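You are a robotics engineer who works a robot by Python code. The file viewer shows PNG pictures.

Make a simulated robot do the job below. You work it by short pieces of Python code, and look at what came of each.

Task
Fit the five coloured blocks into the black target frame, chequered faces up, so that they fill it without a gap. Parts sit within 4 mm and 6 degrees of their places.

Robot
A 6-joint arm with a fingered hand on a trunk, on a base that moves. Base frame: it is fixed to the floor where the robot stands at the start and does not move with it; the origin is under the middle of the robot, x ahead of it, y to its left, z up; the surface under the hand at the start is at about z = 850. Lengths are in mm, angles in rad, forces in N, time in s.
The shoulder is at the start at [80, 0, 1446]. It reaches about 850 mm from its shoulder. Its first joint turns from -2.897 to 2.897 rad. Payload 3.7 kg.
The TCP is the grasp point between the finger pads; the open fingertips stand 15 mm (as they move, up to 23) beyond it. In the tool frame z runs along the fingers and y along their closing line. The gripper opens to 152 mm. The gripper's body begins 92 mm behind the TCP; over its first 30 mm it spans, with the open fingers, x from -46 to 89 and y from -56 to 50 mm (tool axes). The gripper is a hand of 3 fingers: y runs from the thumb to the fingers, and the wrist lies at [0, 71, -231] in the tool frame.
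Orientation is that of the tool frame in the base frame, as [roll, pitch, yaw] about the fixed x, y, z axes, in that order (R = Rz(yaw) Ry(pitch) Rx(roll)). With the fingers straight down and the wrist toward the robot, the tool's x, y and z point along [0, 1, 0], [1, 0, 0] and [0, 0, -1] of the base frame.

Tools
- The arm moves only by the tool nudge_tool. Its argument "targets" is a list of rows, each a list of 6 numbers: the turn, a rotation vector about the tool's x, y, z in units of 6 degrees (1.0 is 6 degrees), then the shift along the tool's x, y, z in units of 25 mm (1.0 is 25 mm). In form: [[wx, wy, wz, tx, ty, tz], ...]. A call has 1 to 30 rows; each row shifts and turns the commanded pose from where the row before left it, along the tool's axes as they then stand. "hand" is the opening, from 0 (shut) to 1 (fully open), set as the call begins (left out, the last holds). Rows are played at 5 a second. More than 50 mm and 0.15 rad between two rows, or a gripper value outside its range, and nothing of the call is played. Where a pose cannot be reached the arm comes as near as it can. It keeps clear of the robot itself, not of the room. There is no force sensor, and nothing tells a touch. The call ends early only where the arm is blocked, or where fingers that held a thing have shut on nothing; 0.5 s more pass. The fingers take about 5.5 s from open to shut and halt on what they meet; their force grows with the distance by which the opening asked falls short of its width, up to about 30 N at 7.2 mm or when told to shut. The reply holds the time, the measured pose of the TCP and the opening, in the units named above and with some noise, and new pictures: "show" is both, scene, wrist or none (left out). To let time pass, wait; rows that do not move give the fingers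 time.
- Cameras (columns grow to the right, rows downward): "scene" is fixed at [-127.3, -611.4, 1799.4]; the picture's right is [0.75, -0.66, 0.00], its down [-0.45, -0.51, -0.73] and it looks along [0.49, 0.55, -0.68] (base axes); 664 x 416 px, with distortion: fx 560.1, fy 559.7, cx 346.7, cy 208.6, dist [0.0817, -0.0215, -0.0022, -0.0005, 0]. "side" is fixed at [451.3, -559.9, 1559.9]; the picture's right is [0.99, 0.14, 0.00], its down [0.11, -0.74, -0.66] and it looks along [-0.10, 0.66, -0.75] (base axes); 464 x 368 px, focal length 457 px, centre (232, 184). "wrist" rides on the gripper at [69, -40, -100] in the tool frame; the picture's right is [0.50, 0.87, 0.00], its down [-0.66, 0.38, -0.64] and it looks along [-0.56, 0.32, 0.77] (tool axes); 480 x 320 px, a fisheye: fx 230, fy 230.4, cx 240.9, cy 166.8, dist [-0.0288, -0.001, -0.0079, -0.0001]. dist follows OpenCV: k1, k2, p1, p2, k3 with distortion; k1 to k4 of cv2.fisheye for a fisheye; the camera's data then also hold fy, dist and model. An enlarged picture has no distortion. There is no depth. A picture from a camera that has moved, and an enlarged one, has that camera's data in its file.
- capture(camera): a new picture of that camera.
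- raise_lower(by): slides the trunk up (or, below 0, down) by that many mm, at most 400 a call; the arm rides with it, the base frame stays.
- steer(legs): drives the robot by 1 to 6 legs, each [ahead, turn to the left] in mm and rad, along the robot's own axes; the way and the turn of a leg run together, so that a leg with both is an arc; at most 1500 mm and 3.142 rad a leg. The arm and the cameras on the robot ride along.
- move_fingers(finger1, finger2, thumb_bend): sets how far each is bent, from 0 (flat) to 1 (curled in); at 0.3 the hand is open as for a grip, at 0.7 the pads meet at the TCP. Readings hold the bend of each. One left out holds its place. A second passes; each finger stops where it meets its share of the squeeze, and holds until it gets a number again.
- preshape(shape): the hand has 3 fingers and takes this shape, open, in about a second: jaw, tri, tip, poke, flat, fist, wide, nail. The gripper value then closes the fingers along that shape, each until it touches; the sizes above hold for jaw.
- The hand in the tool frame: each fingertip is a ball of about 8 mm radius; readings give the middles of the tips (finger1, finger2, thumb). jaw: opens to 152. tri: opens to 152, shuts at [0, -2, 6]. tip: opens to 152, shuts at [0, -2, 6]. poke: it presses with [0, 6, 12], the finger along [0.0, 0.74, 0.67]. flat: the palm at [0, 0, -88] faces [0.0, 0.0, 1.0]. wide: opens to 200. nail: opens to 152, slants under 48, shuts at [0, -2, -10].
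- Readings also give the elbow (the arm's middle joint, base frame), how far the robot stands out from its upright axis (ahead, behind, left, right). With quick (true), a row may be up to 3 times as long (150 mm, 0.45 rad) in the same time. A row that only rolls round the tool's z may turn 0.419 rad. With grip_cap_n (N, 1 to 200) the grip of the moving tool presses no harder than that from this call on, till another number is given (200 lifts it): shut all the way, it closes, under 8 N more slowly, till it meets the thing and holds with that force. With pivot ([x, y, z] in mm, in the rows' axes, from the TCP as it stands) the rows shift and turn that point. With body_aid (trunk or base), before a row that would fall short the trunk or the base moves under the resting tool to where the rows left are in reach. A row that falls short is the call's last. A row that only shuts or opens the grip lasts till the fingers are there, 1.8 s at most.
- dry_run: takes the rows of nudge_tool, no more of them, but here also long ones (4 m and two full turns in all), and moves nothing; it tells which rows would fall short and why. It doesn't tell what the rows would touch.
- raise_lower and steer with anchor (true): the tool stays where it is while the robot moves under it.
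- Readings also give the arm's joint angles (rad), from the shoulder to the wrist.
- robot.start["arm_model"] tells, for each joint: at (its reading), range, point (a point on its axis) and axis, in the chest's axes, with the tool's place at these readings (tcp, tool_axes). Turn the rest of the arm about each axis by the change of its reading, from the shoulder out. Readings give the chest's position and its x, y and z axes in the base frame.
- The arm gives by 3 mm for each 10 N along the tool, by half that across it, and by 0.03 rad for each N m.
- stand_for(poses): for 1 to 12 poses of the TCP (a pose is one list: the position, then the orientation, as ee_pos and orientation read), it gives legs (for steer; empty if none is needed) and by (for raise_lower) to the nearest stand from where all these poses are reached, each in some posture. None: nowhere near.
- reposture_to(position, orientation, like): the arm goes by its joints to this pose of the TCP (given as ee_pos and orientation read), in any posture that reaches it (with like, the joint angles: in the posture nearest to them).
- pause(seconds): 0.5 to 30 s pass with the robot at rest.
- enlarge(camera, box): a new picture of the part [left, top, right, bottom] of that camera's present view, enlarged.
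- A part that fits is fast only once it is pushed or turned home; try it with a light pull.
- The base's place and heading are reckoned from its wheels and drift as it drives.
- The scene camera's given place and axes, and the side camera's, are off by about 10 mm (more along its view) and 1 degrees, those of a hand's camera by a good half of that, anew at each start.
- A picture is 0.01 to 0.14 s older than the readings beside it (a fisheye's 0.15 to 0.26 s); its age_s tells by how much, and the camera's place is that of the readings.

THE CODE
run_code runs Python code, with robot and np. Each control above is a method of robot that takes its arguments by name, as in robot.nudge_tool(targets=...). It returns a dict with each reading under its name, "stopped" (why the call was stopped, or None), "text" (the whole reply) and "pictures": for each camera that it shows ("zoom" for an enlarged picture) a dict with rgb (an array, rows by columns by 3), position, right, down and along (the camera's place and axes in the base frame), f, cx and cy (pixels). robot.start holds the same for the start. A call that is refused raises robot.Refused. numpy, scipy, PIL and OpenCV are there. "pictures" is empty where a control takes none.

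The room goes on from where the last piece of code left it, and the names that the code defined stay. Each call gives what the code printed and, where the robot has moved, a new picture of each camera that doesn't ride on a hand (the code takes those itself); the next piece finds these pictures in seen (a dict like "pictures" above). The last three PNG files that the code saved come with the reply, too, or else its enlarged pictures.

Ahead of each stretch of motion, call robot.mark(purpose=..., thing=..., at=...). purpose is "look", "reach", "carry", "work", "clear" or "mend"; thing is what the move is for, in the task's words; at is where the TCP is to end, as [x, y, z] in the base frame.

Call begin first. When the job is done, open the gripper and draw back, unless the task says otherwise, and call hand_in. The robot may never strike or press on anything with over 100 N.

Request:
begin()

```text
The code runs in /workdir/runs/start0.
time_s: 0.0
ee_pos: [537.8, -23.9, 923.2]
orientation: [3.14, 0.0, 1.571]
grip_width: 152.0
shape: jaw
bend: [0.3, 0.3, 0.3]
fingertips: [[73.0, 42.5, 5.7], [-73.1, 42.0, 6.6], [-0.3, -84.1, 6.6]]
joint angles: [0.042, 0.876, 0.0, 0.436, -0.03, -2.011, -0.045]
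elbow: [365.6, -10.5, 1254.1]
trunk travel left (down, up): [-806.0, 34.0]
robot x, y, heading: [0.2, -1.2, 0.001]
stands out: [660.0, 268.0, 304.0, 304.0]
chest position: [-0.3, 1.0, 1444.9]
chest axes: [[1.0, 0.0, 0.0], [0.0, 1.0, 0.0], [0.0, 0.0, 1.0]]
at 0 s; pictures: scene, side
```

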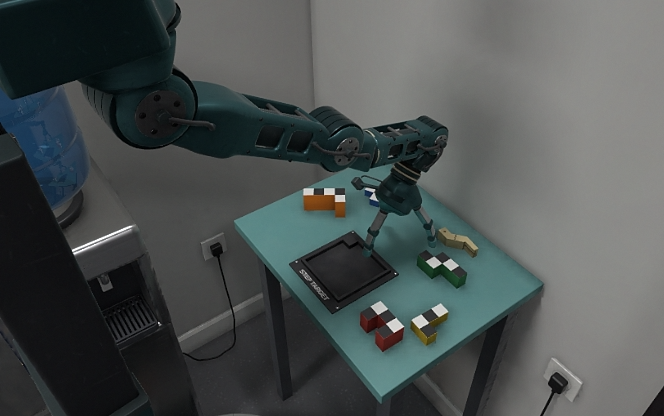

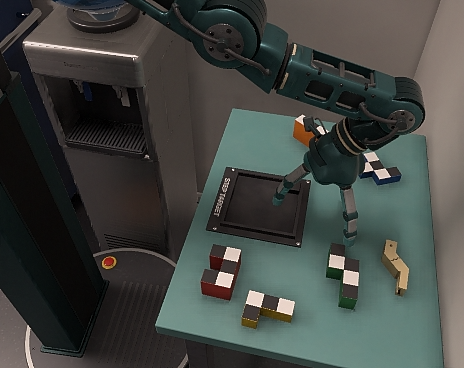

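```python
from PIL import Image
import json
print(robot.start.keys())
print(robot.start['arm_model'])
for k,v in robot.start['pictures'].items():
    print(k,{a:b for a,b in v.items() if a!='rgb'})
def save(p,name):
    Image.fromarray(np.asarray(p['rgb']).astype(np.uint8)).save(name)
z1=robot.enlarge(camera='scene',box=[270,160,510,370])['pictures']['zoom']
z2=robot.enlarge(camera='side',box=[180,100,440,340])['pictures']['zoom']
w0=robot.capture(camera='wrist')['pictures']['wrist']
for z in (z1,z2,w0):
    print(z['rgb'].shape,{a:b for a,b in z.items() if a!='rgb'})
save(z1,'a.png');save(z2,'b.png');save(w0,'c.png')
```

```text
dict_keys(['stopped', 'text', 'time_s', 'ee_pos', 'orientation', 'grip_width', 'shape', 'bend', 'fingertips', 'joint angles', 'elbow', 'trunk travel left (down, up)', 'robot x, y, heading', 'stands out', 'chest position', 'chest axes', 'pictures', 'arm_model'])
{'at': [0.04171, 0.8765, 0.0, 0.43616, -0.02967, -2.0101, -0.04451], 'range': [[-2.86234, 2.86234], [-1.15192, 2.16421], [0.0, 0.0], [0.03491, 2.56563], [-2.86234, 2.86234], [-2.00713, 0.95993], [-3.00197, 3.00197]], 'point': [[79.9, 0.0, 98.3], [79.9, 0.0, 0.1], [158.6, -3.3, -65.5], [364.4, -11.8, -191.4], [436.4, -14.8, -246.7], [608.3, -22.0, -292.1], [563.3, -22.0, -345.7]], 'axis': [[0.0, 0.0, -1.0], [-0.0417, -0.9991, 0.0], [0.0, 0.0, 0.0], [-0.0417, -0.9991, 0.0], [0.966, -0.0403, -0.2554], [-0.0341, -0.999, 0.0287], [-0.6428, -0.0001, -0.7661]], 'slides': [False, False, False, False, False, False, False], 'tcp': [537.6, -22.0, -522.7], 'tool_axes': [[0.0, 1.0, -0.0001], [1.0, 0.0, 0.0], [0.0, -0.0001, -1.0]]}
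scene {'position': array([-127.3, -611.4, 1799.4]), 'right': array([ 0.7488, -0.6628,  0.    ]), 'down': array([-0.4503, -0.5087, -0.7338]), 'along': array([ 0.4864,  0.5494, -0.6794]), 'f': 560.1, 'cx': 346.7, 'cy': 208.6, 'fy': 559.7, 'dist': array([ 0.0817, -0.0215, -0.0022, -0.0005,  0.    ]), 'model': 'radial', 'age_s': 0.023}
wrist {'position': array([ 497.6,   46.7, 1023. ]), 'right': array([ 8.66e-01,  5.00e-01, -6.00e-04]), 'down': array([ 0.383 , -0.6626,  0.6437]), 'along': array([ 0.3214, -0.5576, -0.7653]), 'f': 230.0, 'cx': 240.9, 'cy': 166.8, 'fy': 230.4, 'dist': array([-0.0288, -0.001 , -0.0079, -0.0001]), 'model': 'fisheye', 'age_s': 0.206}
side {'position': array([ 451.3, -559.9, 1559.9]), 'right': array([0.9894, 0.145 , 0.    ]), 'down': array([ 0.1084, -0.7396, -0.6642]), 'along': array([-0.0963,  0.6572, -0.7475]), 'f': 457.1, 'cx': 232.0, 'cy': 184.0, 'age_s': 0.028}
(415, 664, 3) {'position': array([-127.3, -611.4, 1799.4]), 'right': array([ 0.7488, -0.6628,  0.    ]), 'down': array([-0.4503, -0.5087, -0.7338]), 'along': array([ 0.4864,  0.5494, -0.6794]), 'f': 1110.8, 'cx': 246.9, 'cy': 96.1, 'age_s': 0.023}
(368, 464, 3) {'position': array([ 451.3, -559.9, 1559.9]), 'right': array([0.9894, 0.145 , 0.    ]), 'down': array([ 0.1084, -0.7396, -0.6642]), 'along': array([-0.0963,  0.6572, -0.7475]), 'f': 700.9, 'cx': 112.4, 'cy': 128.8, 'age_s': 0.028}
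(320, 480, 3) {'position': array([ 497.6,   46.7, 1023. ]), 'right': array([ 8.66e-01,  5.00e-01, -6.00e-04]), 'down': array([ 0.383 , -0.6626,  0.6437]), 'along': array([ 0.3214, -0.5576, -0.7653]), 'f': 230.0, 'cx': 240.9, 'cy': 166.8, 'fy': 230.4, 'dist': array([-0.0288, -0.001 , -0.0079, -0.0001]), 'model': 'fisheye', 'age_s': 0.206}
at 0 s; pictures: a.png, b.png, c.png
```

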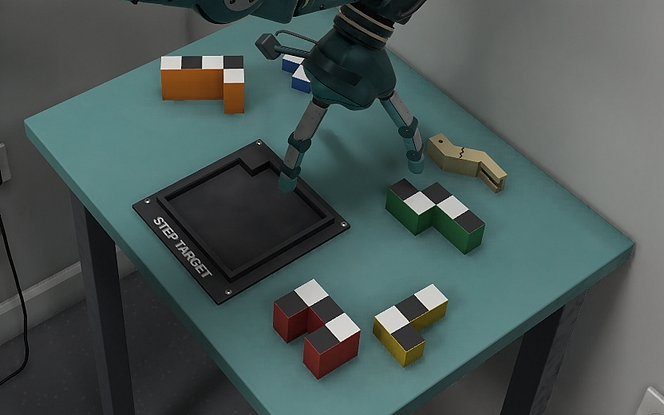

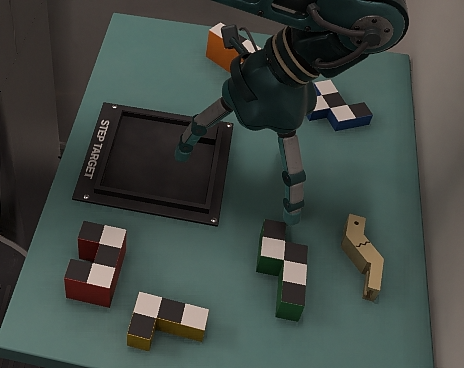

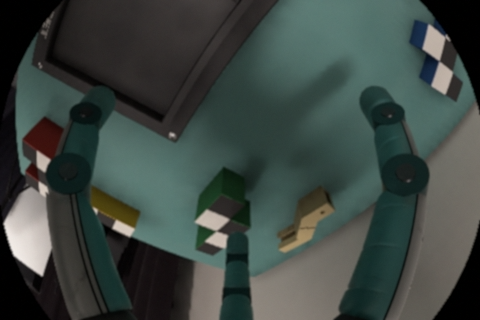

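```python
Z={}
def zoom(cam,box,name,sc=1):
    p=robot.enlarge(camera=cam,box=box)['pictures']['zoom']
    Z[name]=p
    im=Image.fromarray(np.asarray(p['rgb']).astype(np.uint8))
    if sc!=1: im=im.resize((int(im.width*sc),int(im.height*sc)),Image.BICUBIC)
    im.save(name+'.png')
    print(name,p['rgb'].shape,p['f'],p['cx'],p['cy'])
    return p
zoom('scene',[280,225,408,315],'fr_scene',2)
zoom('side',[200,158,320,254],'fr_side',2)
```

```text
fr_scene (415, 664, 3) 2584.3 344.3 -75.8
fr_side (368, 464, 3) 1752.3 124.7 99.7
at 0 s; pictures: fr_scene.png, fr_side.png
```

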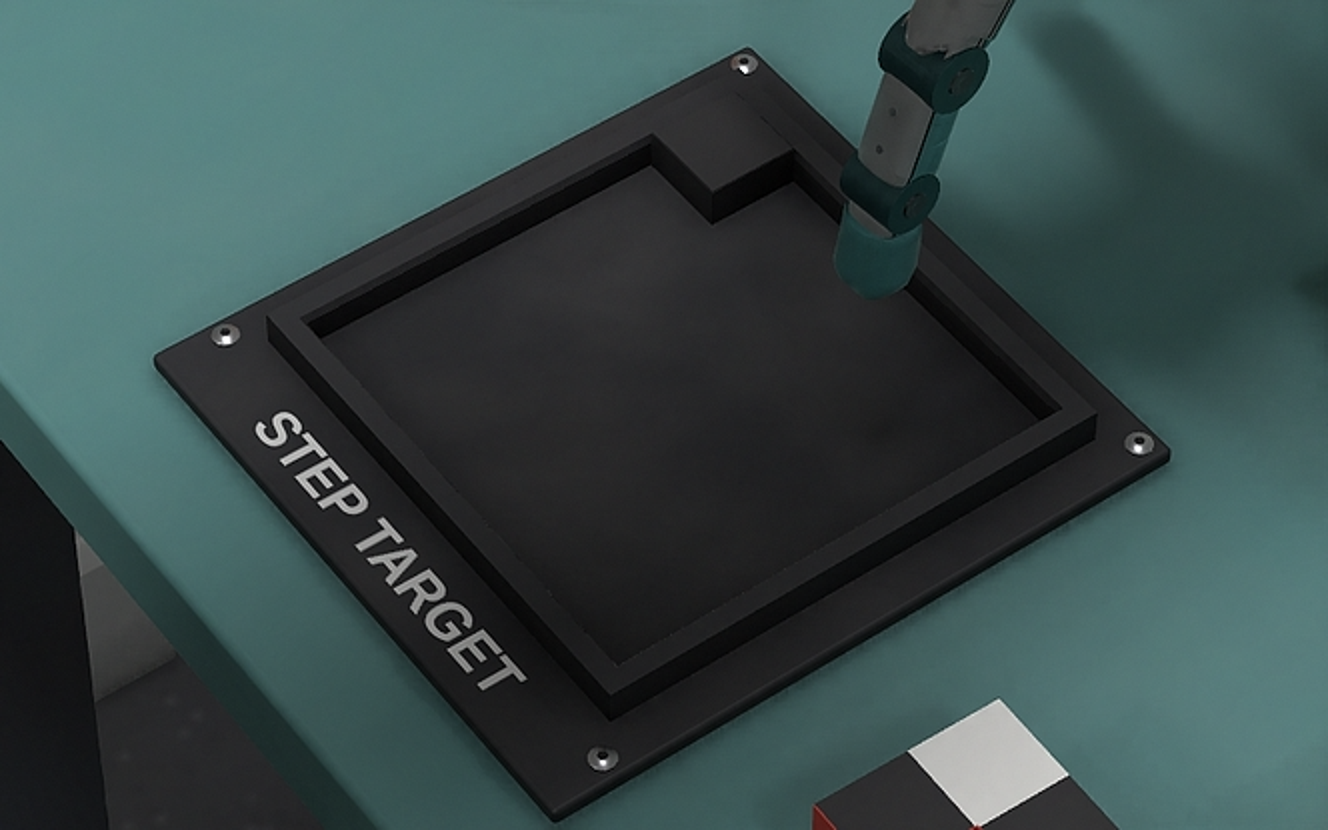

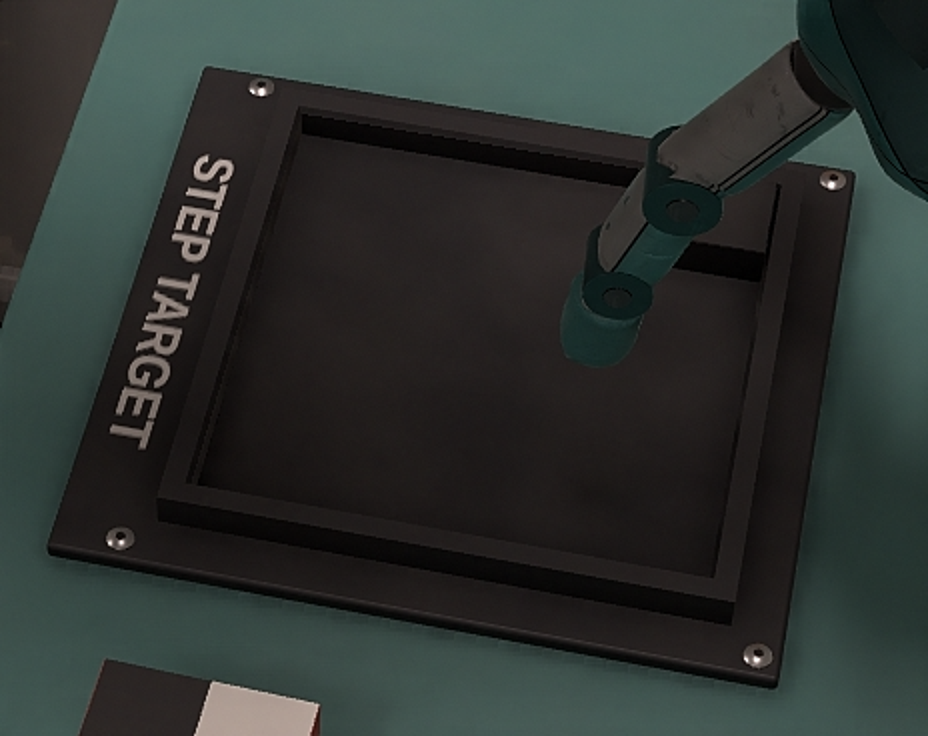

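```python
zoom('scene',[350,288,462,358],'ry_scene',2)
zoom('side',[192,238,302,334],'ry_side',2)
zoom('scene',[395,220,507,295],'g_scene',2)
```

```text
ry_scene (415, 664, 3) 3334.0 -19.5 -471.4
ry_side (368, 464, 3) 1752.3 174.5 -207.0
g_scene (415, 664, 3) 3101.7 -242.7 -63.3
at 0 s; pictures: ry_scene.png, ry_side.png, g_scene.png
```

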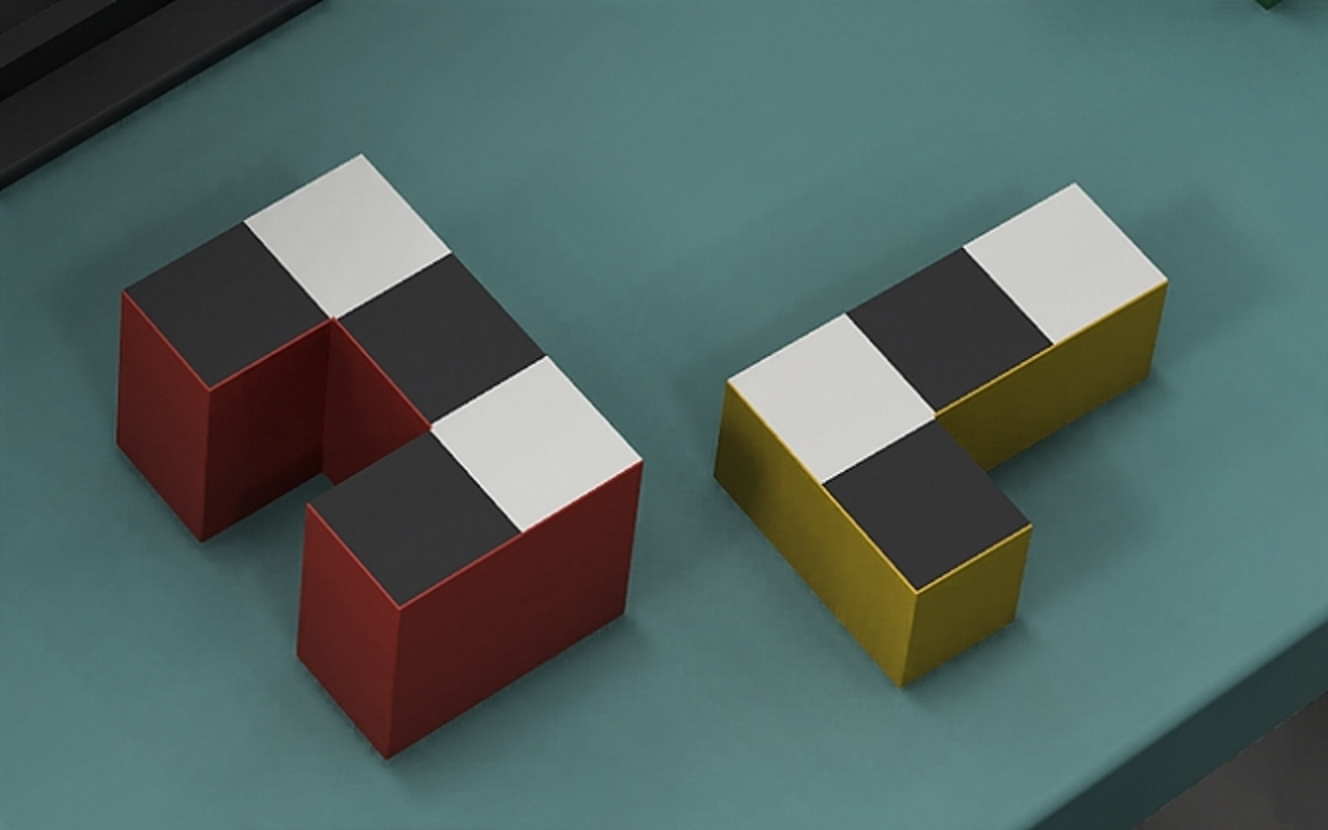

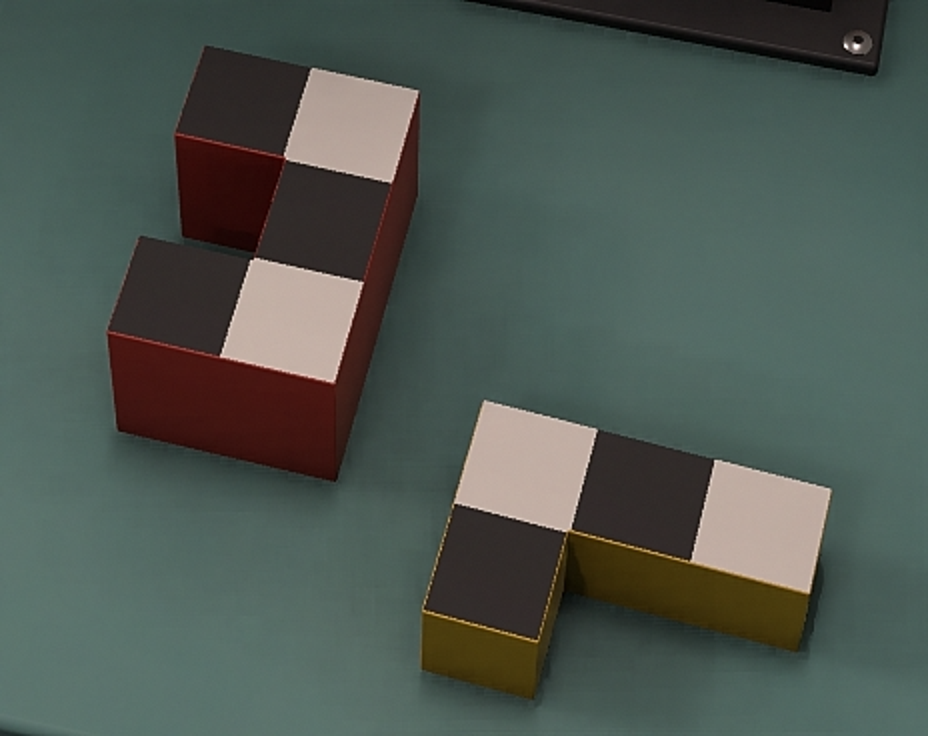

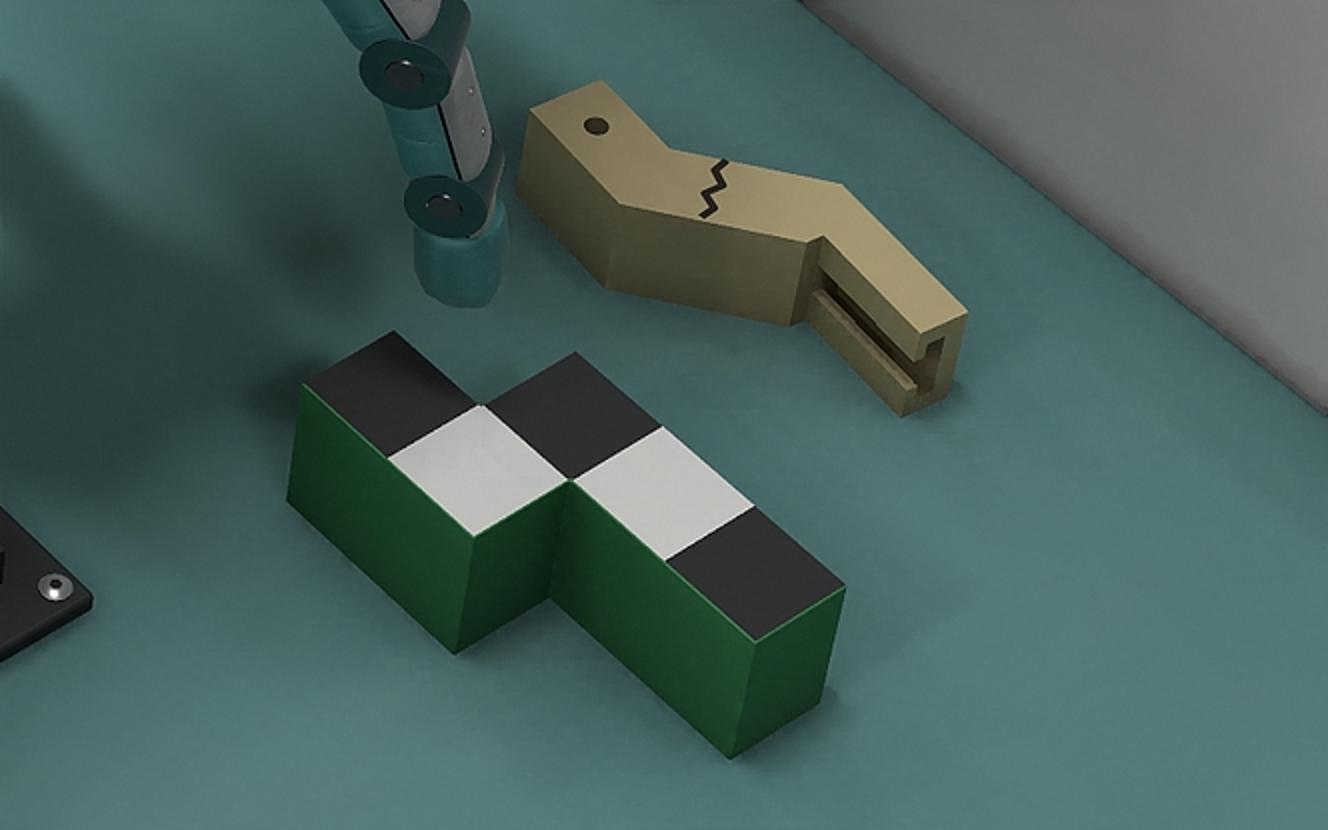

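```python
zoom('side',[315,230,420,315],'g_side',2)
zoom('scene',[290,165,402,235],'ob_scene',2)
zoom('side',[285,100,410,200],'ob_side',2)
```

```text
g_side (368, 464, 3) 1979.1 -354.6 -199.2
ob_scene (415, 664, 3) 3318.4 336.0 258.4
ob_side (368, 464, 3) 1682.2 -193.0 309.1
at 0 s; pictures: g_side.png, ob_scene.png, ob_side.png
```

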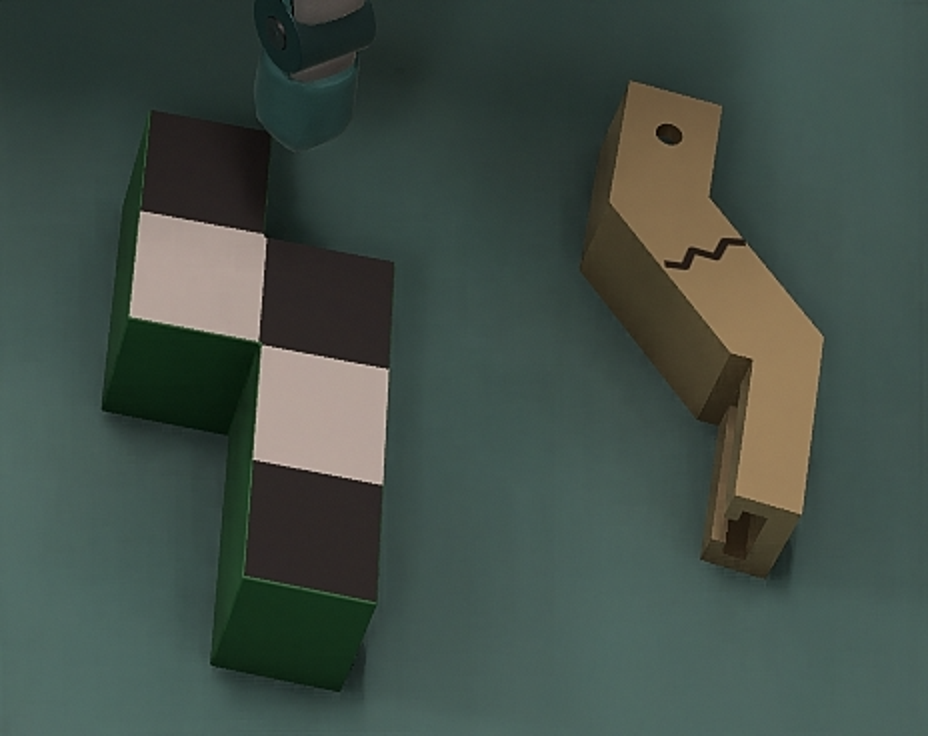

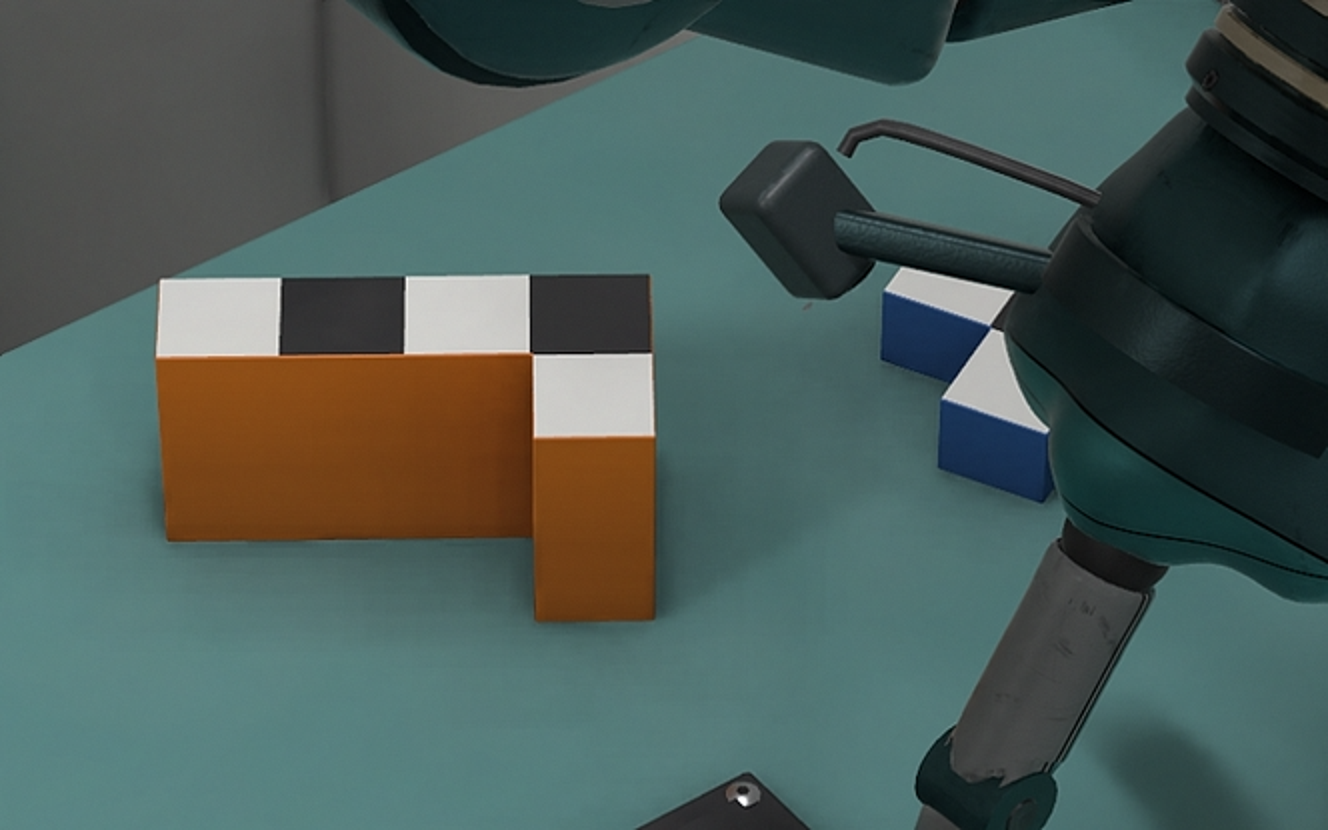

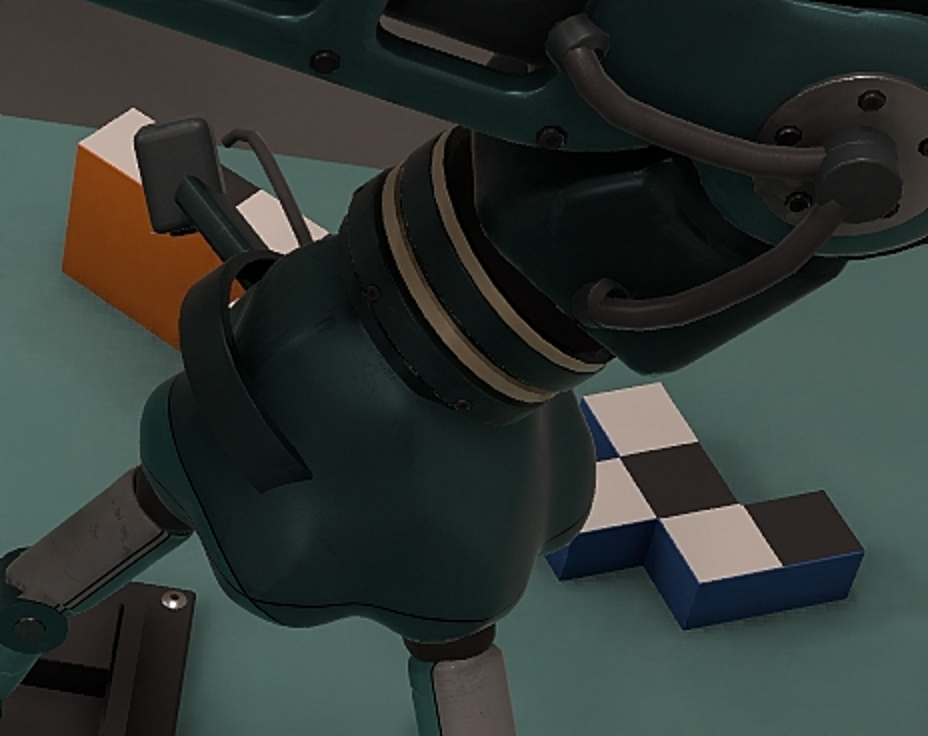

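```python
from scipy.spatial.transform import Rotation as Rot
from scipy.optimize import least_squares
import cv2
cells={'red':[(0,0),(1,0),(1,1),(1,2),(0,2)],'yellow':[(0,0),(0,1),(1,1),(2,1)],
'green':[(1,0),(1,1),(1,2),(0,2),(0,3)],'orange':[(0,1),(1,1),(2,1),(3,1),(3,0)],'blue':[(1,0),(2,0),(1,1),(0,1),(1,2)]}
white={'red':[(1,0),(1,2)],'yellow':[(0,1),(2,1)],'green':[(1,1),(0,2)],'orange':[(0,1),(2,1),(3,0)],'blue':[(1,0),(0,1),(1,2)]}
obs=[]
def add(o,im,top,bot={}):
    for k,v in top.items(): obs.append((o,im,k,1,np.array(v)/2))
    for k,v in bot.items(): obs.append((o,im,k,0,np.array(v)/2))
add('red','ry_side',{(0,3):(206,46),(1,3):(311,68),(2,3):(419,91),(0,2):(176,134),(1,2):(284,158),(2,2):(392,184),(0,1):(141,237),(1,1):(253,258),(2,1):(364,282),(0,0):(108,332),(1,0):(220,356),(2,0):(335,382)},{(0,0):(118,430),(2,0):(336,481),(0,2):(183,236)})
add('red','ry_scene',{(0,3):(124,291),(1,3):(244,221),(2,3):(362,154),(0,2):(210,389),(1,2):(334,318),(2,2):(452,252),(0,1):(309,504),(1,1):(431,427),(2,1):(547,356),(0,0):(400,607),(1,0):(523,532),(2,0):(642,460)},{(0,0):(387,759),(2,0):(625,612),(0,1):(297,656),(0,2):(202,542),(0,3):(116,443)})
add('yellow','ry_side',{(0,2):(485,401),(1,2):(597,430),(2,2):(715,460),(3,2):(831,490),(0,1):(455,504),(1,1):(570,531),(2,1):(691,560),(3,1):(810,592),(0,0):(423,610),(1,0):(538,639)},{(0,0):(422,669),(1,0):(534,698),(3,1):(798,651)})
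add('yellow','ry_scene',{(0,2):(728,380),(1,2):(846,313),(2,2):(963,247),(3,2):(1075,183),(0,1):(822,484),(1,1):(936,414),(2,1):(1054,344),(3,1):(1167,280),(0,0):(918,592),(1,0):(1031,524)},{(0,0):(902,687),(1,0):(1014,620),(0,2):(714,476),(3,1):(1148,375)})
add('green','g_side',{(0,4):(151,111),(0,3):(141,211),(1,3):(266,236),(2,3):(394,262),(0,2):(130,317),(1,2):(260,343),(2,2):(388,368),(1,1):(253,460),(2,1):(383,484),(1,0):(245,577),(2,0):(376,602)},{(1,0):(211,664),(2,0):(340,691),(0,2):(103,410)})
add('green','g_scene',{(0,4):(303,384),(1,4):(394,331),(0,3):(388,458),(1,3):(481,405),(2,3):(576,352),(0,2):(474,536),(1,2):(570,480),(2,2):(663,426),(1,1):(666,560),(2,1):(754,506),(1,0):(756,642),(2,0):(845,587)},{(1,0):(731,759),(2,0):(820,703),(0,2):(455,654),(0,4):(287,500)})
add('orange','ob_scene',{(0,2):(160,280),(1,2):(281,278),(2,2):(405,276),(3,2):(529,275),(4,2):(650,274),(0,1):(157,357),(1,1):(280,355),(2,1):(405,354),(3,1):(532,353),(4,1):(653,353),(3,0):(534,437),(4,0):(655,436)},{(0,1):(167,541),(3,0):(536,621),(4,0):(655,619)})
add('orange','ob_side',{(0,2):(134,108),(0,1):(78,144)},{(0,1):(63,270)})
add('blue','ob_side',{(1,3):(583,398),(2,3):(660,382),(1,2):(620,457),(2,2):(698,442),(1,1):(658,519),(2,1):(743,504),(3,1):(824,490),(1,0):(699,583),(2,0):(782,567),(3,0):(864,552)},{(1,0):(686,629),(3,0):(849,597),(0,1):(560,579)})
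add('blue','ob_scene',{(1,3):(884,292),(1,2):(990,328),(0,2):(942,399)},{(1,3):(881,359),(0,2):(938,467),(0,1):(1044,502)})
fobs=[('fr_scene','in',(0,0),1,(618,664)),('fr_scene','in',(5,0),1,(1062,408)),('fr_scene','in',(0,5),1,(302,320)),('fr_scene','in',(4,5),1,(653,134)),('fr_scene','in',(4,4),1,(713,192)),('fr_scene','in',(5,4),1,(795,149)),
('fr_scene','in',(4,5),0,(652,165)),('fr_scene','in',(4,4),0,(713,223)),('fr_scene','in',(5,4),0,(793,180)),
('fr_scene','out',(0,0),1,(611,688)),('fr_scene','out',(5,0),1,(1098,414)),('fr_scene','out',(0,5),1,(267,315)),('fr_scene','out',(0,0),0,(611,720)),('fr_scene','out',(5,0),0,(1095,440)),('fr_scene','out',(0,5),0,(269,345)),
('fr_side','in',(0,0),1,(188,483)),('fr_side','in',(5,0),1,(714,577)),('fr_side','in',(0,5),1,(301,110)),('fr_side','out',(0,0),1,(158,498)),('fr_side','out',(5,0),1,(735,603)),('fr_side','out',(0,0),0,(159,520)),('fr_side','out',(5,0),0,(731,624))]
sobs={'A':((225,335),(261,87)),'B':((743,63),(833,180)),'C':((1139,443),(757,656)),'D':((602,758),(120,538))}
def camR(p): 
    M=np.array([p['right'],p['down'],p['along']]).T
    u,s,vt=np.linalg.svd(M); return u@vt
def corner_dir(cs,k):
    i,j=k; d=np.zeros(2)
    for a in(0,1):
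        for b in(0,1):
            if (i-1+a,j-1+b) in cs: d+=[2*a-1,2*b-1]
    return np.sign(d)
def R2(a): return np.array([[np.cos(a),-np.sin(a)],[np.sin(a),np.cos(a)]])
def proj_pin(p,X,d=np.zeros(6)):
    R=camR(p)@Rot.from_rotvec(d[3:]).as_matrix(); C=np.array(p['position'])+camR(p)@d[:3]
    q=(np.atleast_2d(X)-C)@R
    return np.c_[p['f']*q[:,0]/q[:,2]+p['cx'],p['f']*q[:,1]/q[:,2]+p['cy']]
names=list(cells)
P0={'scene':np.zeros(6),'side':np.zeros(6),'zt':[850.],'s':[25.],'g':[0.3],
'red':[330,-220,0,40],'yellow':[400,-260,0,25],'green':[540,-200,0,35],'orange':[450,200,-.7,50],'blue':[600,130,.4,20],'frame':[340,-70,0],'fp':[1,9,4,8]}
for k in sobs: P0['s'+k]=[400,0,855]
def pack(P,keys): return np.concatenate([np.array(P[k],float) for k in keys])
def unpack(x,P,keys):
    Q=dict(P);i=0
    for k in keys: n=len(P[k]);Q[k]=x[i:i+n];i+=n
    return Q
keys=list(P0)
def res(x):
    P=unpack(x,P0,keys);r=[]
    s=P['s'][0]
    for o,im,k,t,uv in obs:
        q=P[o];xy=q[:2]+R2(q[2])@(np.array(k)*s+corner_dir(cells[o],k)*P['g'][0])
        r+=list((proj_pin(Z[im],[*xy,P['zt'][0]+t*q[3]],P[im.split('_')[1]])[0]-uv)/0.5)
    for im,io,k,t,uv in fobs:
        q=P['frame'];fp=P['fp'];d=np.sign(np.array(k)-2.5)*(fp[0] if io=='in' else fp[1])
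        xy=q[:2]+R2(q[2])@(np.array(k)*s+d)
        r+=list((proj_pin(Z[im],[*xy,P['zt'][0]+fp[2]+t*fp[3]],P[im.split('_')[1]])[0]-np.array(uv)/2)/0.7)
    for k,(a,b) in sobs.items():
        r+=list((proj_pin(Z['fr_scene'],P['s'+k],P['scene'])[0]-np.array(a)/2)/.5)+list((proj_pin(Z['fr_side'],P['s'+k],P['side'])[0]-np.array(b)/2)/.5)
    for c in('scene','side'): r+=list(P[c]/np.array([7,7,12,.012,.012,.012]))
    r.append((P['zt'][0]-850)/3)
    return np.array(r)
sol=least_squares(res,pack(P0,keys),loss='soft_l1',x_scale='jac')
P1=unpack(sol.x,P0,keys)
np.set_printoptions(precision=3,suppress=True,linewidth=160)
sd=unpack(np.sqrt(np.diag(np.linalg.inv(sol.jac.T@sol.jac))),P0,keys)
for k in keys: print(k,P1[k],sd[k])
print(np.sqrt(np.mean(sol.fun**2)),np.abs(sol.fun).max())
# tilings
board={(i,j) for i in range(5) for j in range(5)}-{(4,4)}
def rotc(c,k):
    x,y=c
    for _ in range(k): x,y=-y-1,x
    return x,y
sols=[]
def rec(i,free,acc):
    if i==5: sols.append(dict(acc));return
    n=names[i]
    for k in range(4):
        cs=[rotc(c,k) for c in cells[n]]
        for dx in range(-1,10):
            for dy in range(-1,10):
                S={(x+dx,y+dy) for x,y in cs}
                if S<=free: rec(i+1,free-S,acc+[(n,(k,dx,dy))])
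rec(0,board,[])
for S in sols:
    print(S)
    G=[['..']*5 for _ in range(5)]
    for n,(k,dx,dy) in S.items():
        for c in cells[n]:
            x,y=rotc(c,k);G[4-y-dy][x+dx]=n[0].upper()+('w' if c in white[n] else 'd')
    print('\n'.join(' '.join(r) for r in G))
```

```text
scene [ 0.976 -6.692  2.509 -0.    -0.002 -0.01 ] [ 5.781  6.364 10.052  0.001  0.006  0.006]
side [-4.208  2.231 -0.823  0.004 -0.001  0.005] [6.834 5.612 7.714 0.001 0.006 0.007]
zt [849.671] [2.985]
s [25.73] [0.246]
g [0.639] [0.033]
red [ 338.868 -192.956   -0.109   43.392] [7.636 6.918 0.009 0.435]
yellow [ 413.232 -238.981   -0.137   27.425] [7.601 6.986 0.009 0.302]
green [ 544.223 -181.773   -0.085   35.374] [8.288 7.515 0.009 0.368]
orange [455.169 208.53   -0.692  51.464] [10.184  8.94   0.009  0.518]
blue [629.552  92.432   0.386  19.182] [10.056  8.852  0.009  0.261]
frame [356.197 -41.947  -0.082] [8.447 7.452 0.009]
fp [ 1.186  7.258  4.361 10.226] [0.128 0.141 0.438 0.385]
sA [352.681 102.33  855.189] [9.296 8.147 3.04 ]
sB [510.928  89.792 854.913] [9.605 8.442 3.053]
sC [497.674 -68.678 855.151] [8.671 7.702 3.039]
sD [339.598 -55.522 855.158] [8.344 7.374 3.024]
0.8658365904652173 4.424888759318719
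{'red': (0, 2, 2), 'yellow': (1, 2, 1), 'green': (3, 0, 2), 'orange': (3, 3, 4), 'blue': (2, 3, 5)}
Bd Bw Rd Rw ..
Yw Bd Bw Rd Ow
Yd Bw Rd Rw Od
Yw Yd Gw Gd Ow
Gd Gw Gd Ow Od
at 0 s; pictures: none, as the robot has not moved
```

```python
til=sols[0]
zoom('scene',[345,195,457,265],'h_scene',2)
zoom('side',[262,150,339,211],'h1_side',2)
zoom('side',[312,188,389,249],'h2_side',2)
```

```text
h_scene (415, 664, 3) 3318.4 11.1 80.6
h1_side (368, 464, 3) 2754.6 -180.8 205.1
h2_side (368, 464, 3) 2754.6 -482.1 -23.9
at 0 s; pictures: h_scene.png, h1_side.png, h2_side.png
```

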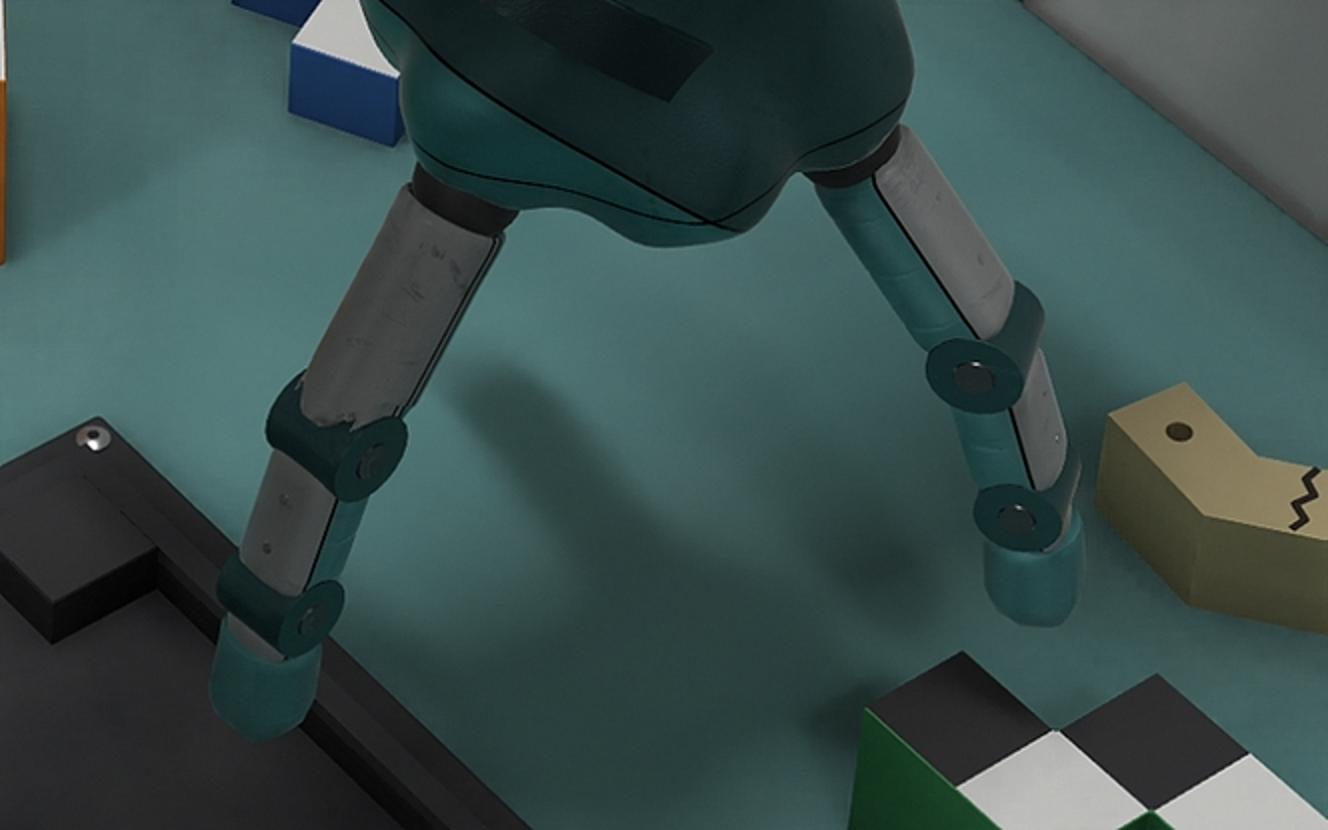

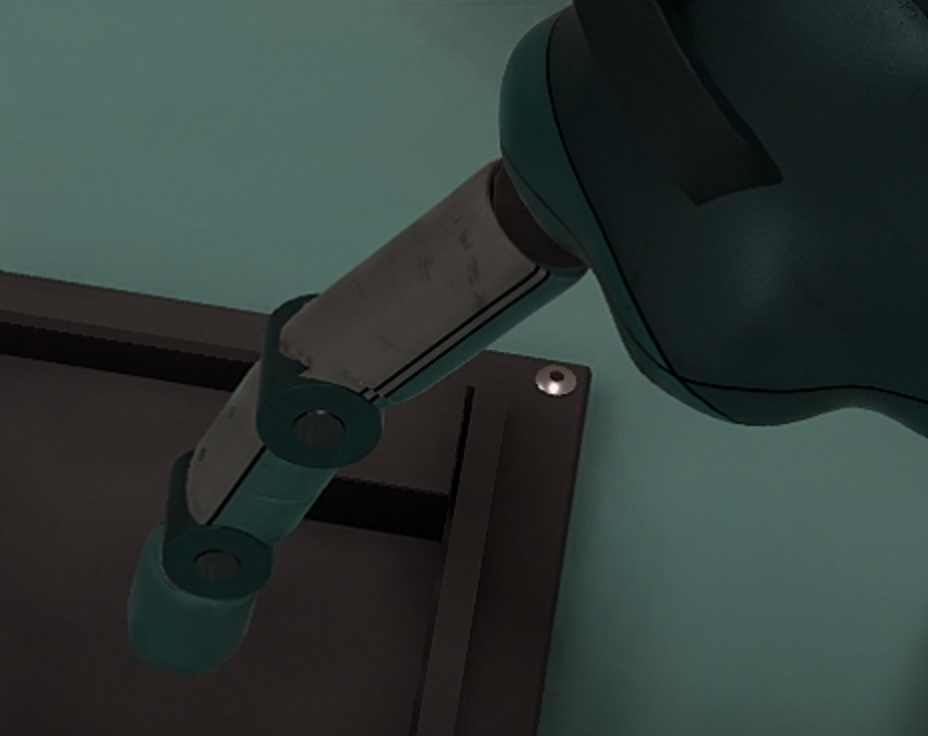

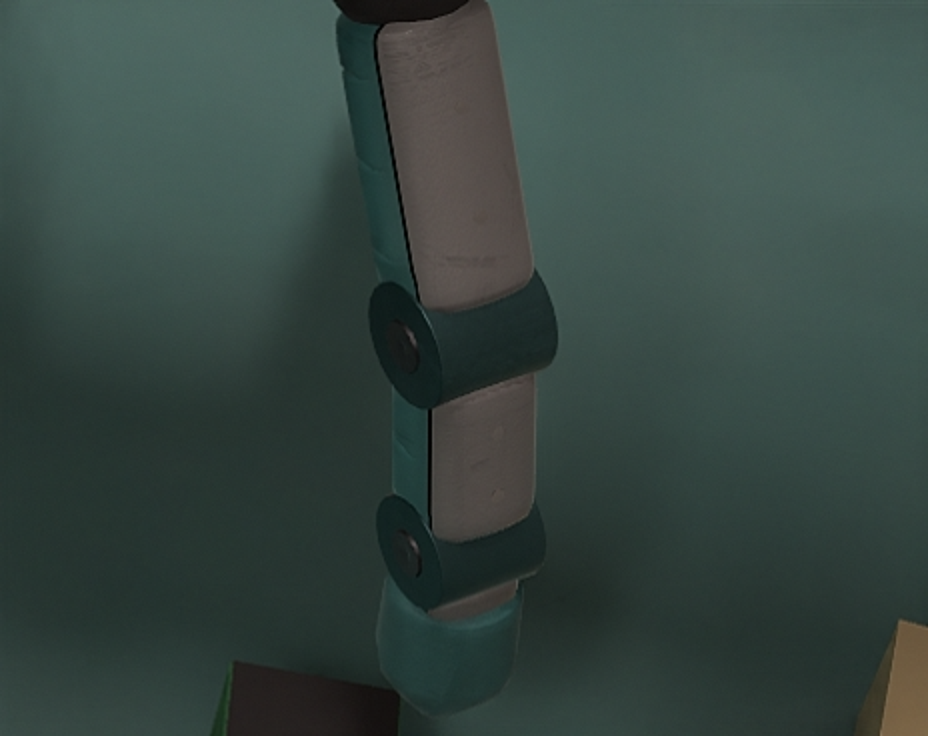

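```python
AM=robot.start['arm_model']
q_at=np.array(AM['at']);rng=np.array(AM['range']);JI=[0,1,3,4,5,6]
def fk(q,chest=np.array([0,0,1445.5]),pts=False):
    R=np.eye(3);t=np.zeros(3);L=[]
    for i in JI:
        a=np.array(AM['axis'][i]);a=a/np.linalg.norm(a);p=np.array(AM['point'][i])
        L.append(R@p+t+chest)
        Ri=Rot.from_rotvec(a*(q[i]-q_at[i])).as_matrix()
        t=t+R@(p-Ri@p);R=R@Ri
    T=R@np.array(AM['tcp'])+t+chest; M=R@np.array(AM['tool_axes']).T
    return (T,M,L) if pts else (T,M)
def Rdown(psi):
    # psi: heading of tool y (thumb -> fingers) in the base frame
    y=np.array([np.cos(psi),np.sin(psi),0]);z=np.array([0,0,-1.]);return np.array([np.cross(y,z),y,z]).T
def ik(p,R,q0,chest=np.array([0,0,1445.5])):
    def f(x):
        q=np.zeros(7);q[JI]=x;T,M=fk(q,chest)
        return np.r_[(T-p),200*Rot.from_matrix(M@R.T).as_rotvec()]
    x0=np.clip(np.array(q0)[JI],rng[JI,0]+1e-4,rng[JI,1]-1e-4)
    s=least_squares(f,x0,bounds=(rng[JI,0],rng[JI,1]))
    q=np.zeros(7);q[JI]=s.x;return q,np.linalg.norm(s.fun)
s=P1['s'][0]
cen={n:P1[n][:2]+R2(P1[n][2])@((np.mean(cells[n],0)+.5)*s) for n in names}
cen['frame']=P1['frame'][:2]+R2(P1['frame'][2])@np.array([2.5*s,2.5*s])
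for n in cen:
    print(n,cen[n], '' if n=='frame' else np.degrees((P1['frame'][2]+til[n][0]*np.pi/2-P1[n][2]+np.pi)%(2*np.pi)-np.pi))
    for sg in(1,-1):
        q=q_at.copy();o=[]
        for a in range(0,241,30):
            q,e=ik(np.r_[cen[n],890],Rdown(np.radians(a*sg)),q)
            o.append(f"{a*sg}:{e:.0f}({q[3]:.1f},{q[4]:.1f},{q[5]:.1f},{q[6]:.1f})")
        print('   ',' '.join(o))
```

```text
red [ 371.198 -157.664] 1.5666104557308502
    0:61(0.5,-0.3,-2.0,-0.4) 30:22(1.5,-0.6,-2.0,-1.1) 60:0(1.6,-0.7,-1.9,-1.5) 90:0(1.7,-0.7,-1.5,-1.9) 120:0(1.8,-0.4,-1.2,-2.4) 150:11(1.9,-0.1,-1.1,-3.0) 180:89(1.9,-0.3,-0.9,-3.0) 210:157(1.8,-0.6,-0.6,-3.0) 240:211(1.7,-1.0,-0.2,-3.0)
    0:61(0.5,-0.3,-2.0,-0.4) -30:59(0.3,0.0,-2.0,0.0) -60:61(0.6,0.3,-2.0,0.5) -90:17(1.5,0.6,-2.0,1.1) -120:0(1.6,0.7,-1.8,1.5) -150:0(1.8,0.7,-1.5,2.0) -180:0(1.9,0.4,-1.2,2.5) -210:19(1.9,0.1,-1.1,3.0) -240:97(1.9,0.3,-0.9,3.0)
yellow [ 449.486 -211.511] 93.17633335205406
    0:4(0.7,-0.3,-2.0,-0.5) 30:0(1.0,-0.6,-1.9,-1.0) 60:0(1.2,-0.7,-1.7,-1.5) 90:0(1.4,-0.7,-1.4,-1.9) 120:0(1.5,-0.4,-1.2,-2.5) 150:16(1.6,-0.1,-1.0,-3.0) 180:102(1.5,-0.3,-0.9,-3.0) 210:177(1.4,-0.7,-0.4,-3.0) 240:124(1.4,-2.5,1.0,-1.6)
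    0:4(0.7,-0.3,-2.0,-0.5) -30:5(0.5,0.0,-2.0,0.0) -60:4(0.7,0.3,-2.0,0.5) -90:0(1.0,0.6,-1.9,1.0) -120:0(1.2,0.7,-1.7,1.5) -150:0(1.4,0.7,-1.4,1.9) -180:0(1.5,0.4,-1.1,2.5) -210:18(1.6,0.1,-1.0,3.0) -240:103(1.5,0.3,-0.9,3.0)
green [ 577.009 -130.336] -89.80422070682363
    0:39(0.2,-0.1,-1.7,-0.2) 30:30(0.2,-0.4,-1.6,-0.6) 60:14(0.2,-0.6,-1.4,-1.0) 90:5(0.0,-0.8,-1.1,-1.3) 120:26(0.0,-0.8,-0.8,-1.7) 150:40(0.0,-0.5,-0.5,-2.5) 180:61(0.0,-0.3,-0.4,-3.0) 210:121(0.0,-0.6,-0.2,-3.0) 240:27(0.0,-2.4,1.0,-1.8)
    0:39(0.2,-0.1,-1.7,-0.2) -30:39(0.2,0.2,-1.7,0.2) -60:30(0.2,0.4,-1.6,0.6) -90:13(0.2,0.6,-1.4,1.0) -120:6(0.0,0.8,-1.1,1.3) -150:27(0.0,0.8,-0.8,1.7) -180:41(0.0,0.4,-0.5,2.5) -210:62(0.0,0.3,-0.4,3.0) -240:122(0.0,0.6,-0.2,3.0)
orange [522.073 196.492] -54.996140214948646
    0:20(0.2,0.2,-1.7,0.3) 30:23(0.2,-0.1,-1.8,-0.1) 60:17(0.2,-0.3,-1.7,-0.5) 90:2(0.2,-0.6,-1.5,-0.9) 120:16(0.0,-0.8,-1.2,-1.2) 150:38(0.0,-0.8,-1.0,-1.6) 180:56(0.0,-0.6,-0.6,-2.2) 210:65(0.0,-0.2,-0.5,-3.0) 240:113(0.0,-0.5,-0.4,-3.0)
    0:20(0.2,0.2,-1.7,0.3) -30:9(0.2,0.5,-1.6,0.7) -60:7(0.0,0.7,-1.3,1.0) -90:29(0.0,0.8,-1.1,1.4) -120:50(0.0,0.8,-0.8,1.9) -150:61(0.0,0.2,-0.5,2.9) -180:91(0.0,0.3,-0.4,3.0) -210:146(0.0,0.7,-0.2,3.0) -240:55(0.0,2.4,1.0,1.9)
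blue [652.731 137.943] 153.23255784197312
    0:84(0.2,0.1,-1.6,0.2) 30:83(0.2,-0.2,-1.6,-0.2) 60:74(0.2,-0.4,-1.5,-0.6) 90:57(0.2,-0.7,-1.3,-1.0) 120:37(0.2,-0.8,-1.0,-1.4) 150:17(0.2,-0.8,-0.7,-1.8) 180:5(0.2,-0.4,-0.5,-2.6) 210:47(0.0,-0.3,-0.3,-3.0) 240:112(0.0,-0.7,-0.0,-3.0)
    0:84(0.2,0.1,-1.6,0.2) -30:75(0.2,0.4,-1.5,0.6) -60:59(0.2,0.6,-1.3,1.0) -90:39(0.2,0.8,-1.1,1.3) -120:19(0.2,0.8,-0.8,1.8) -150:6(0.2,0.4,-0.5,2.5) -180:40(0.0,0.3,-0.3,3.0) -210:106(0.0,0.6,-0.1,3.0) -240:38(0.1,2.3,1.0,1.8)
frame [425.549  16.926] 
    0:51(0.4,0.0,-2.0,0.0) 30:53(0.5,-0.3,-2.0,-0.4) 60:21(1.4,-0.6,-2.0,-1.1) 90:0(1.6,-0.7,-1.8,-1.5) 120:0(1.7,-0.7,-1.5,-1.9) 150:0(1.8,-0.5,-1.2,-2.4) 180:8(1.8,-0.1,-1.1,-3.0) 210:88(1.8,-0.3,-0.9,-3.0) 240:158(1.8,-0.6,-0.6,-3.0)
    0:51(0.4,0.0,-2.0,0.0) -30:53(0.7,0.3,-2.0,0.6) -60:12(1.4,0.6,-2.0,1.1) -90:0(1.6,0.7,-1.8,1.6) -120:0(1.7,0.6,-1.5,2.0) -150:0(1.8,0.4,-1.2,2.5) -180:23(1.8,0.1,-1.1,3.0) -210:102(1.8,0.3,-0.9,3.0) -240:169(1.8,0.6,-0.5,3.0)
at 0 s; pictures: none, as the robot has not moved
```

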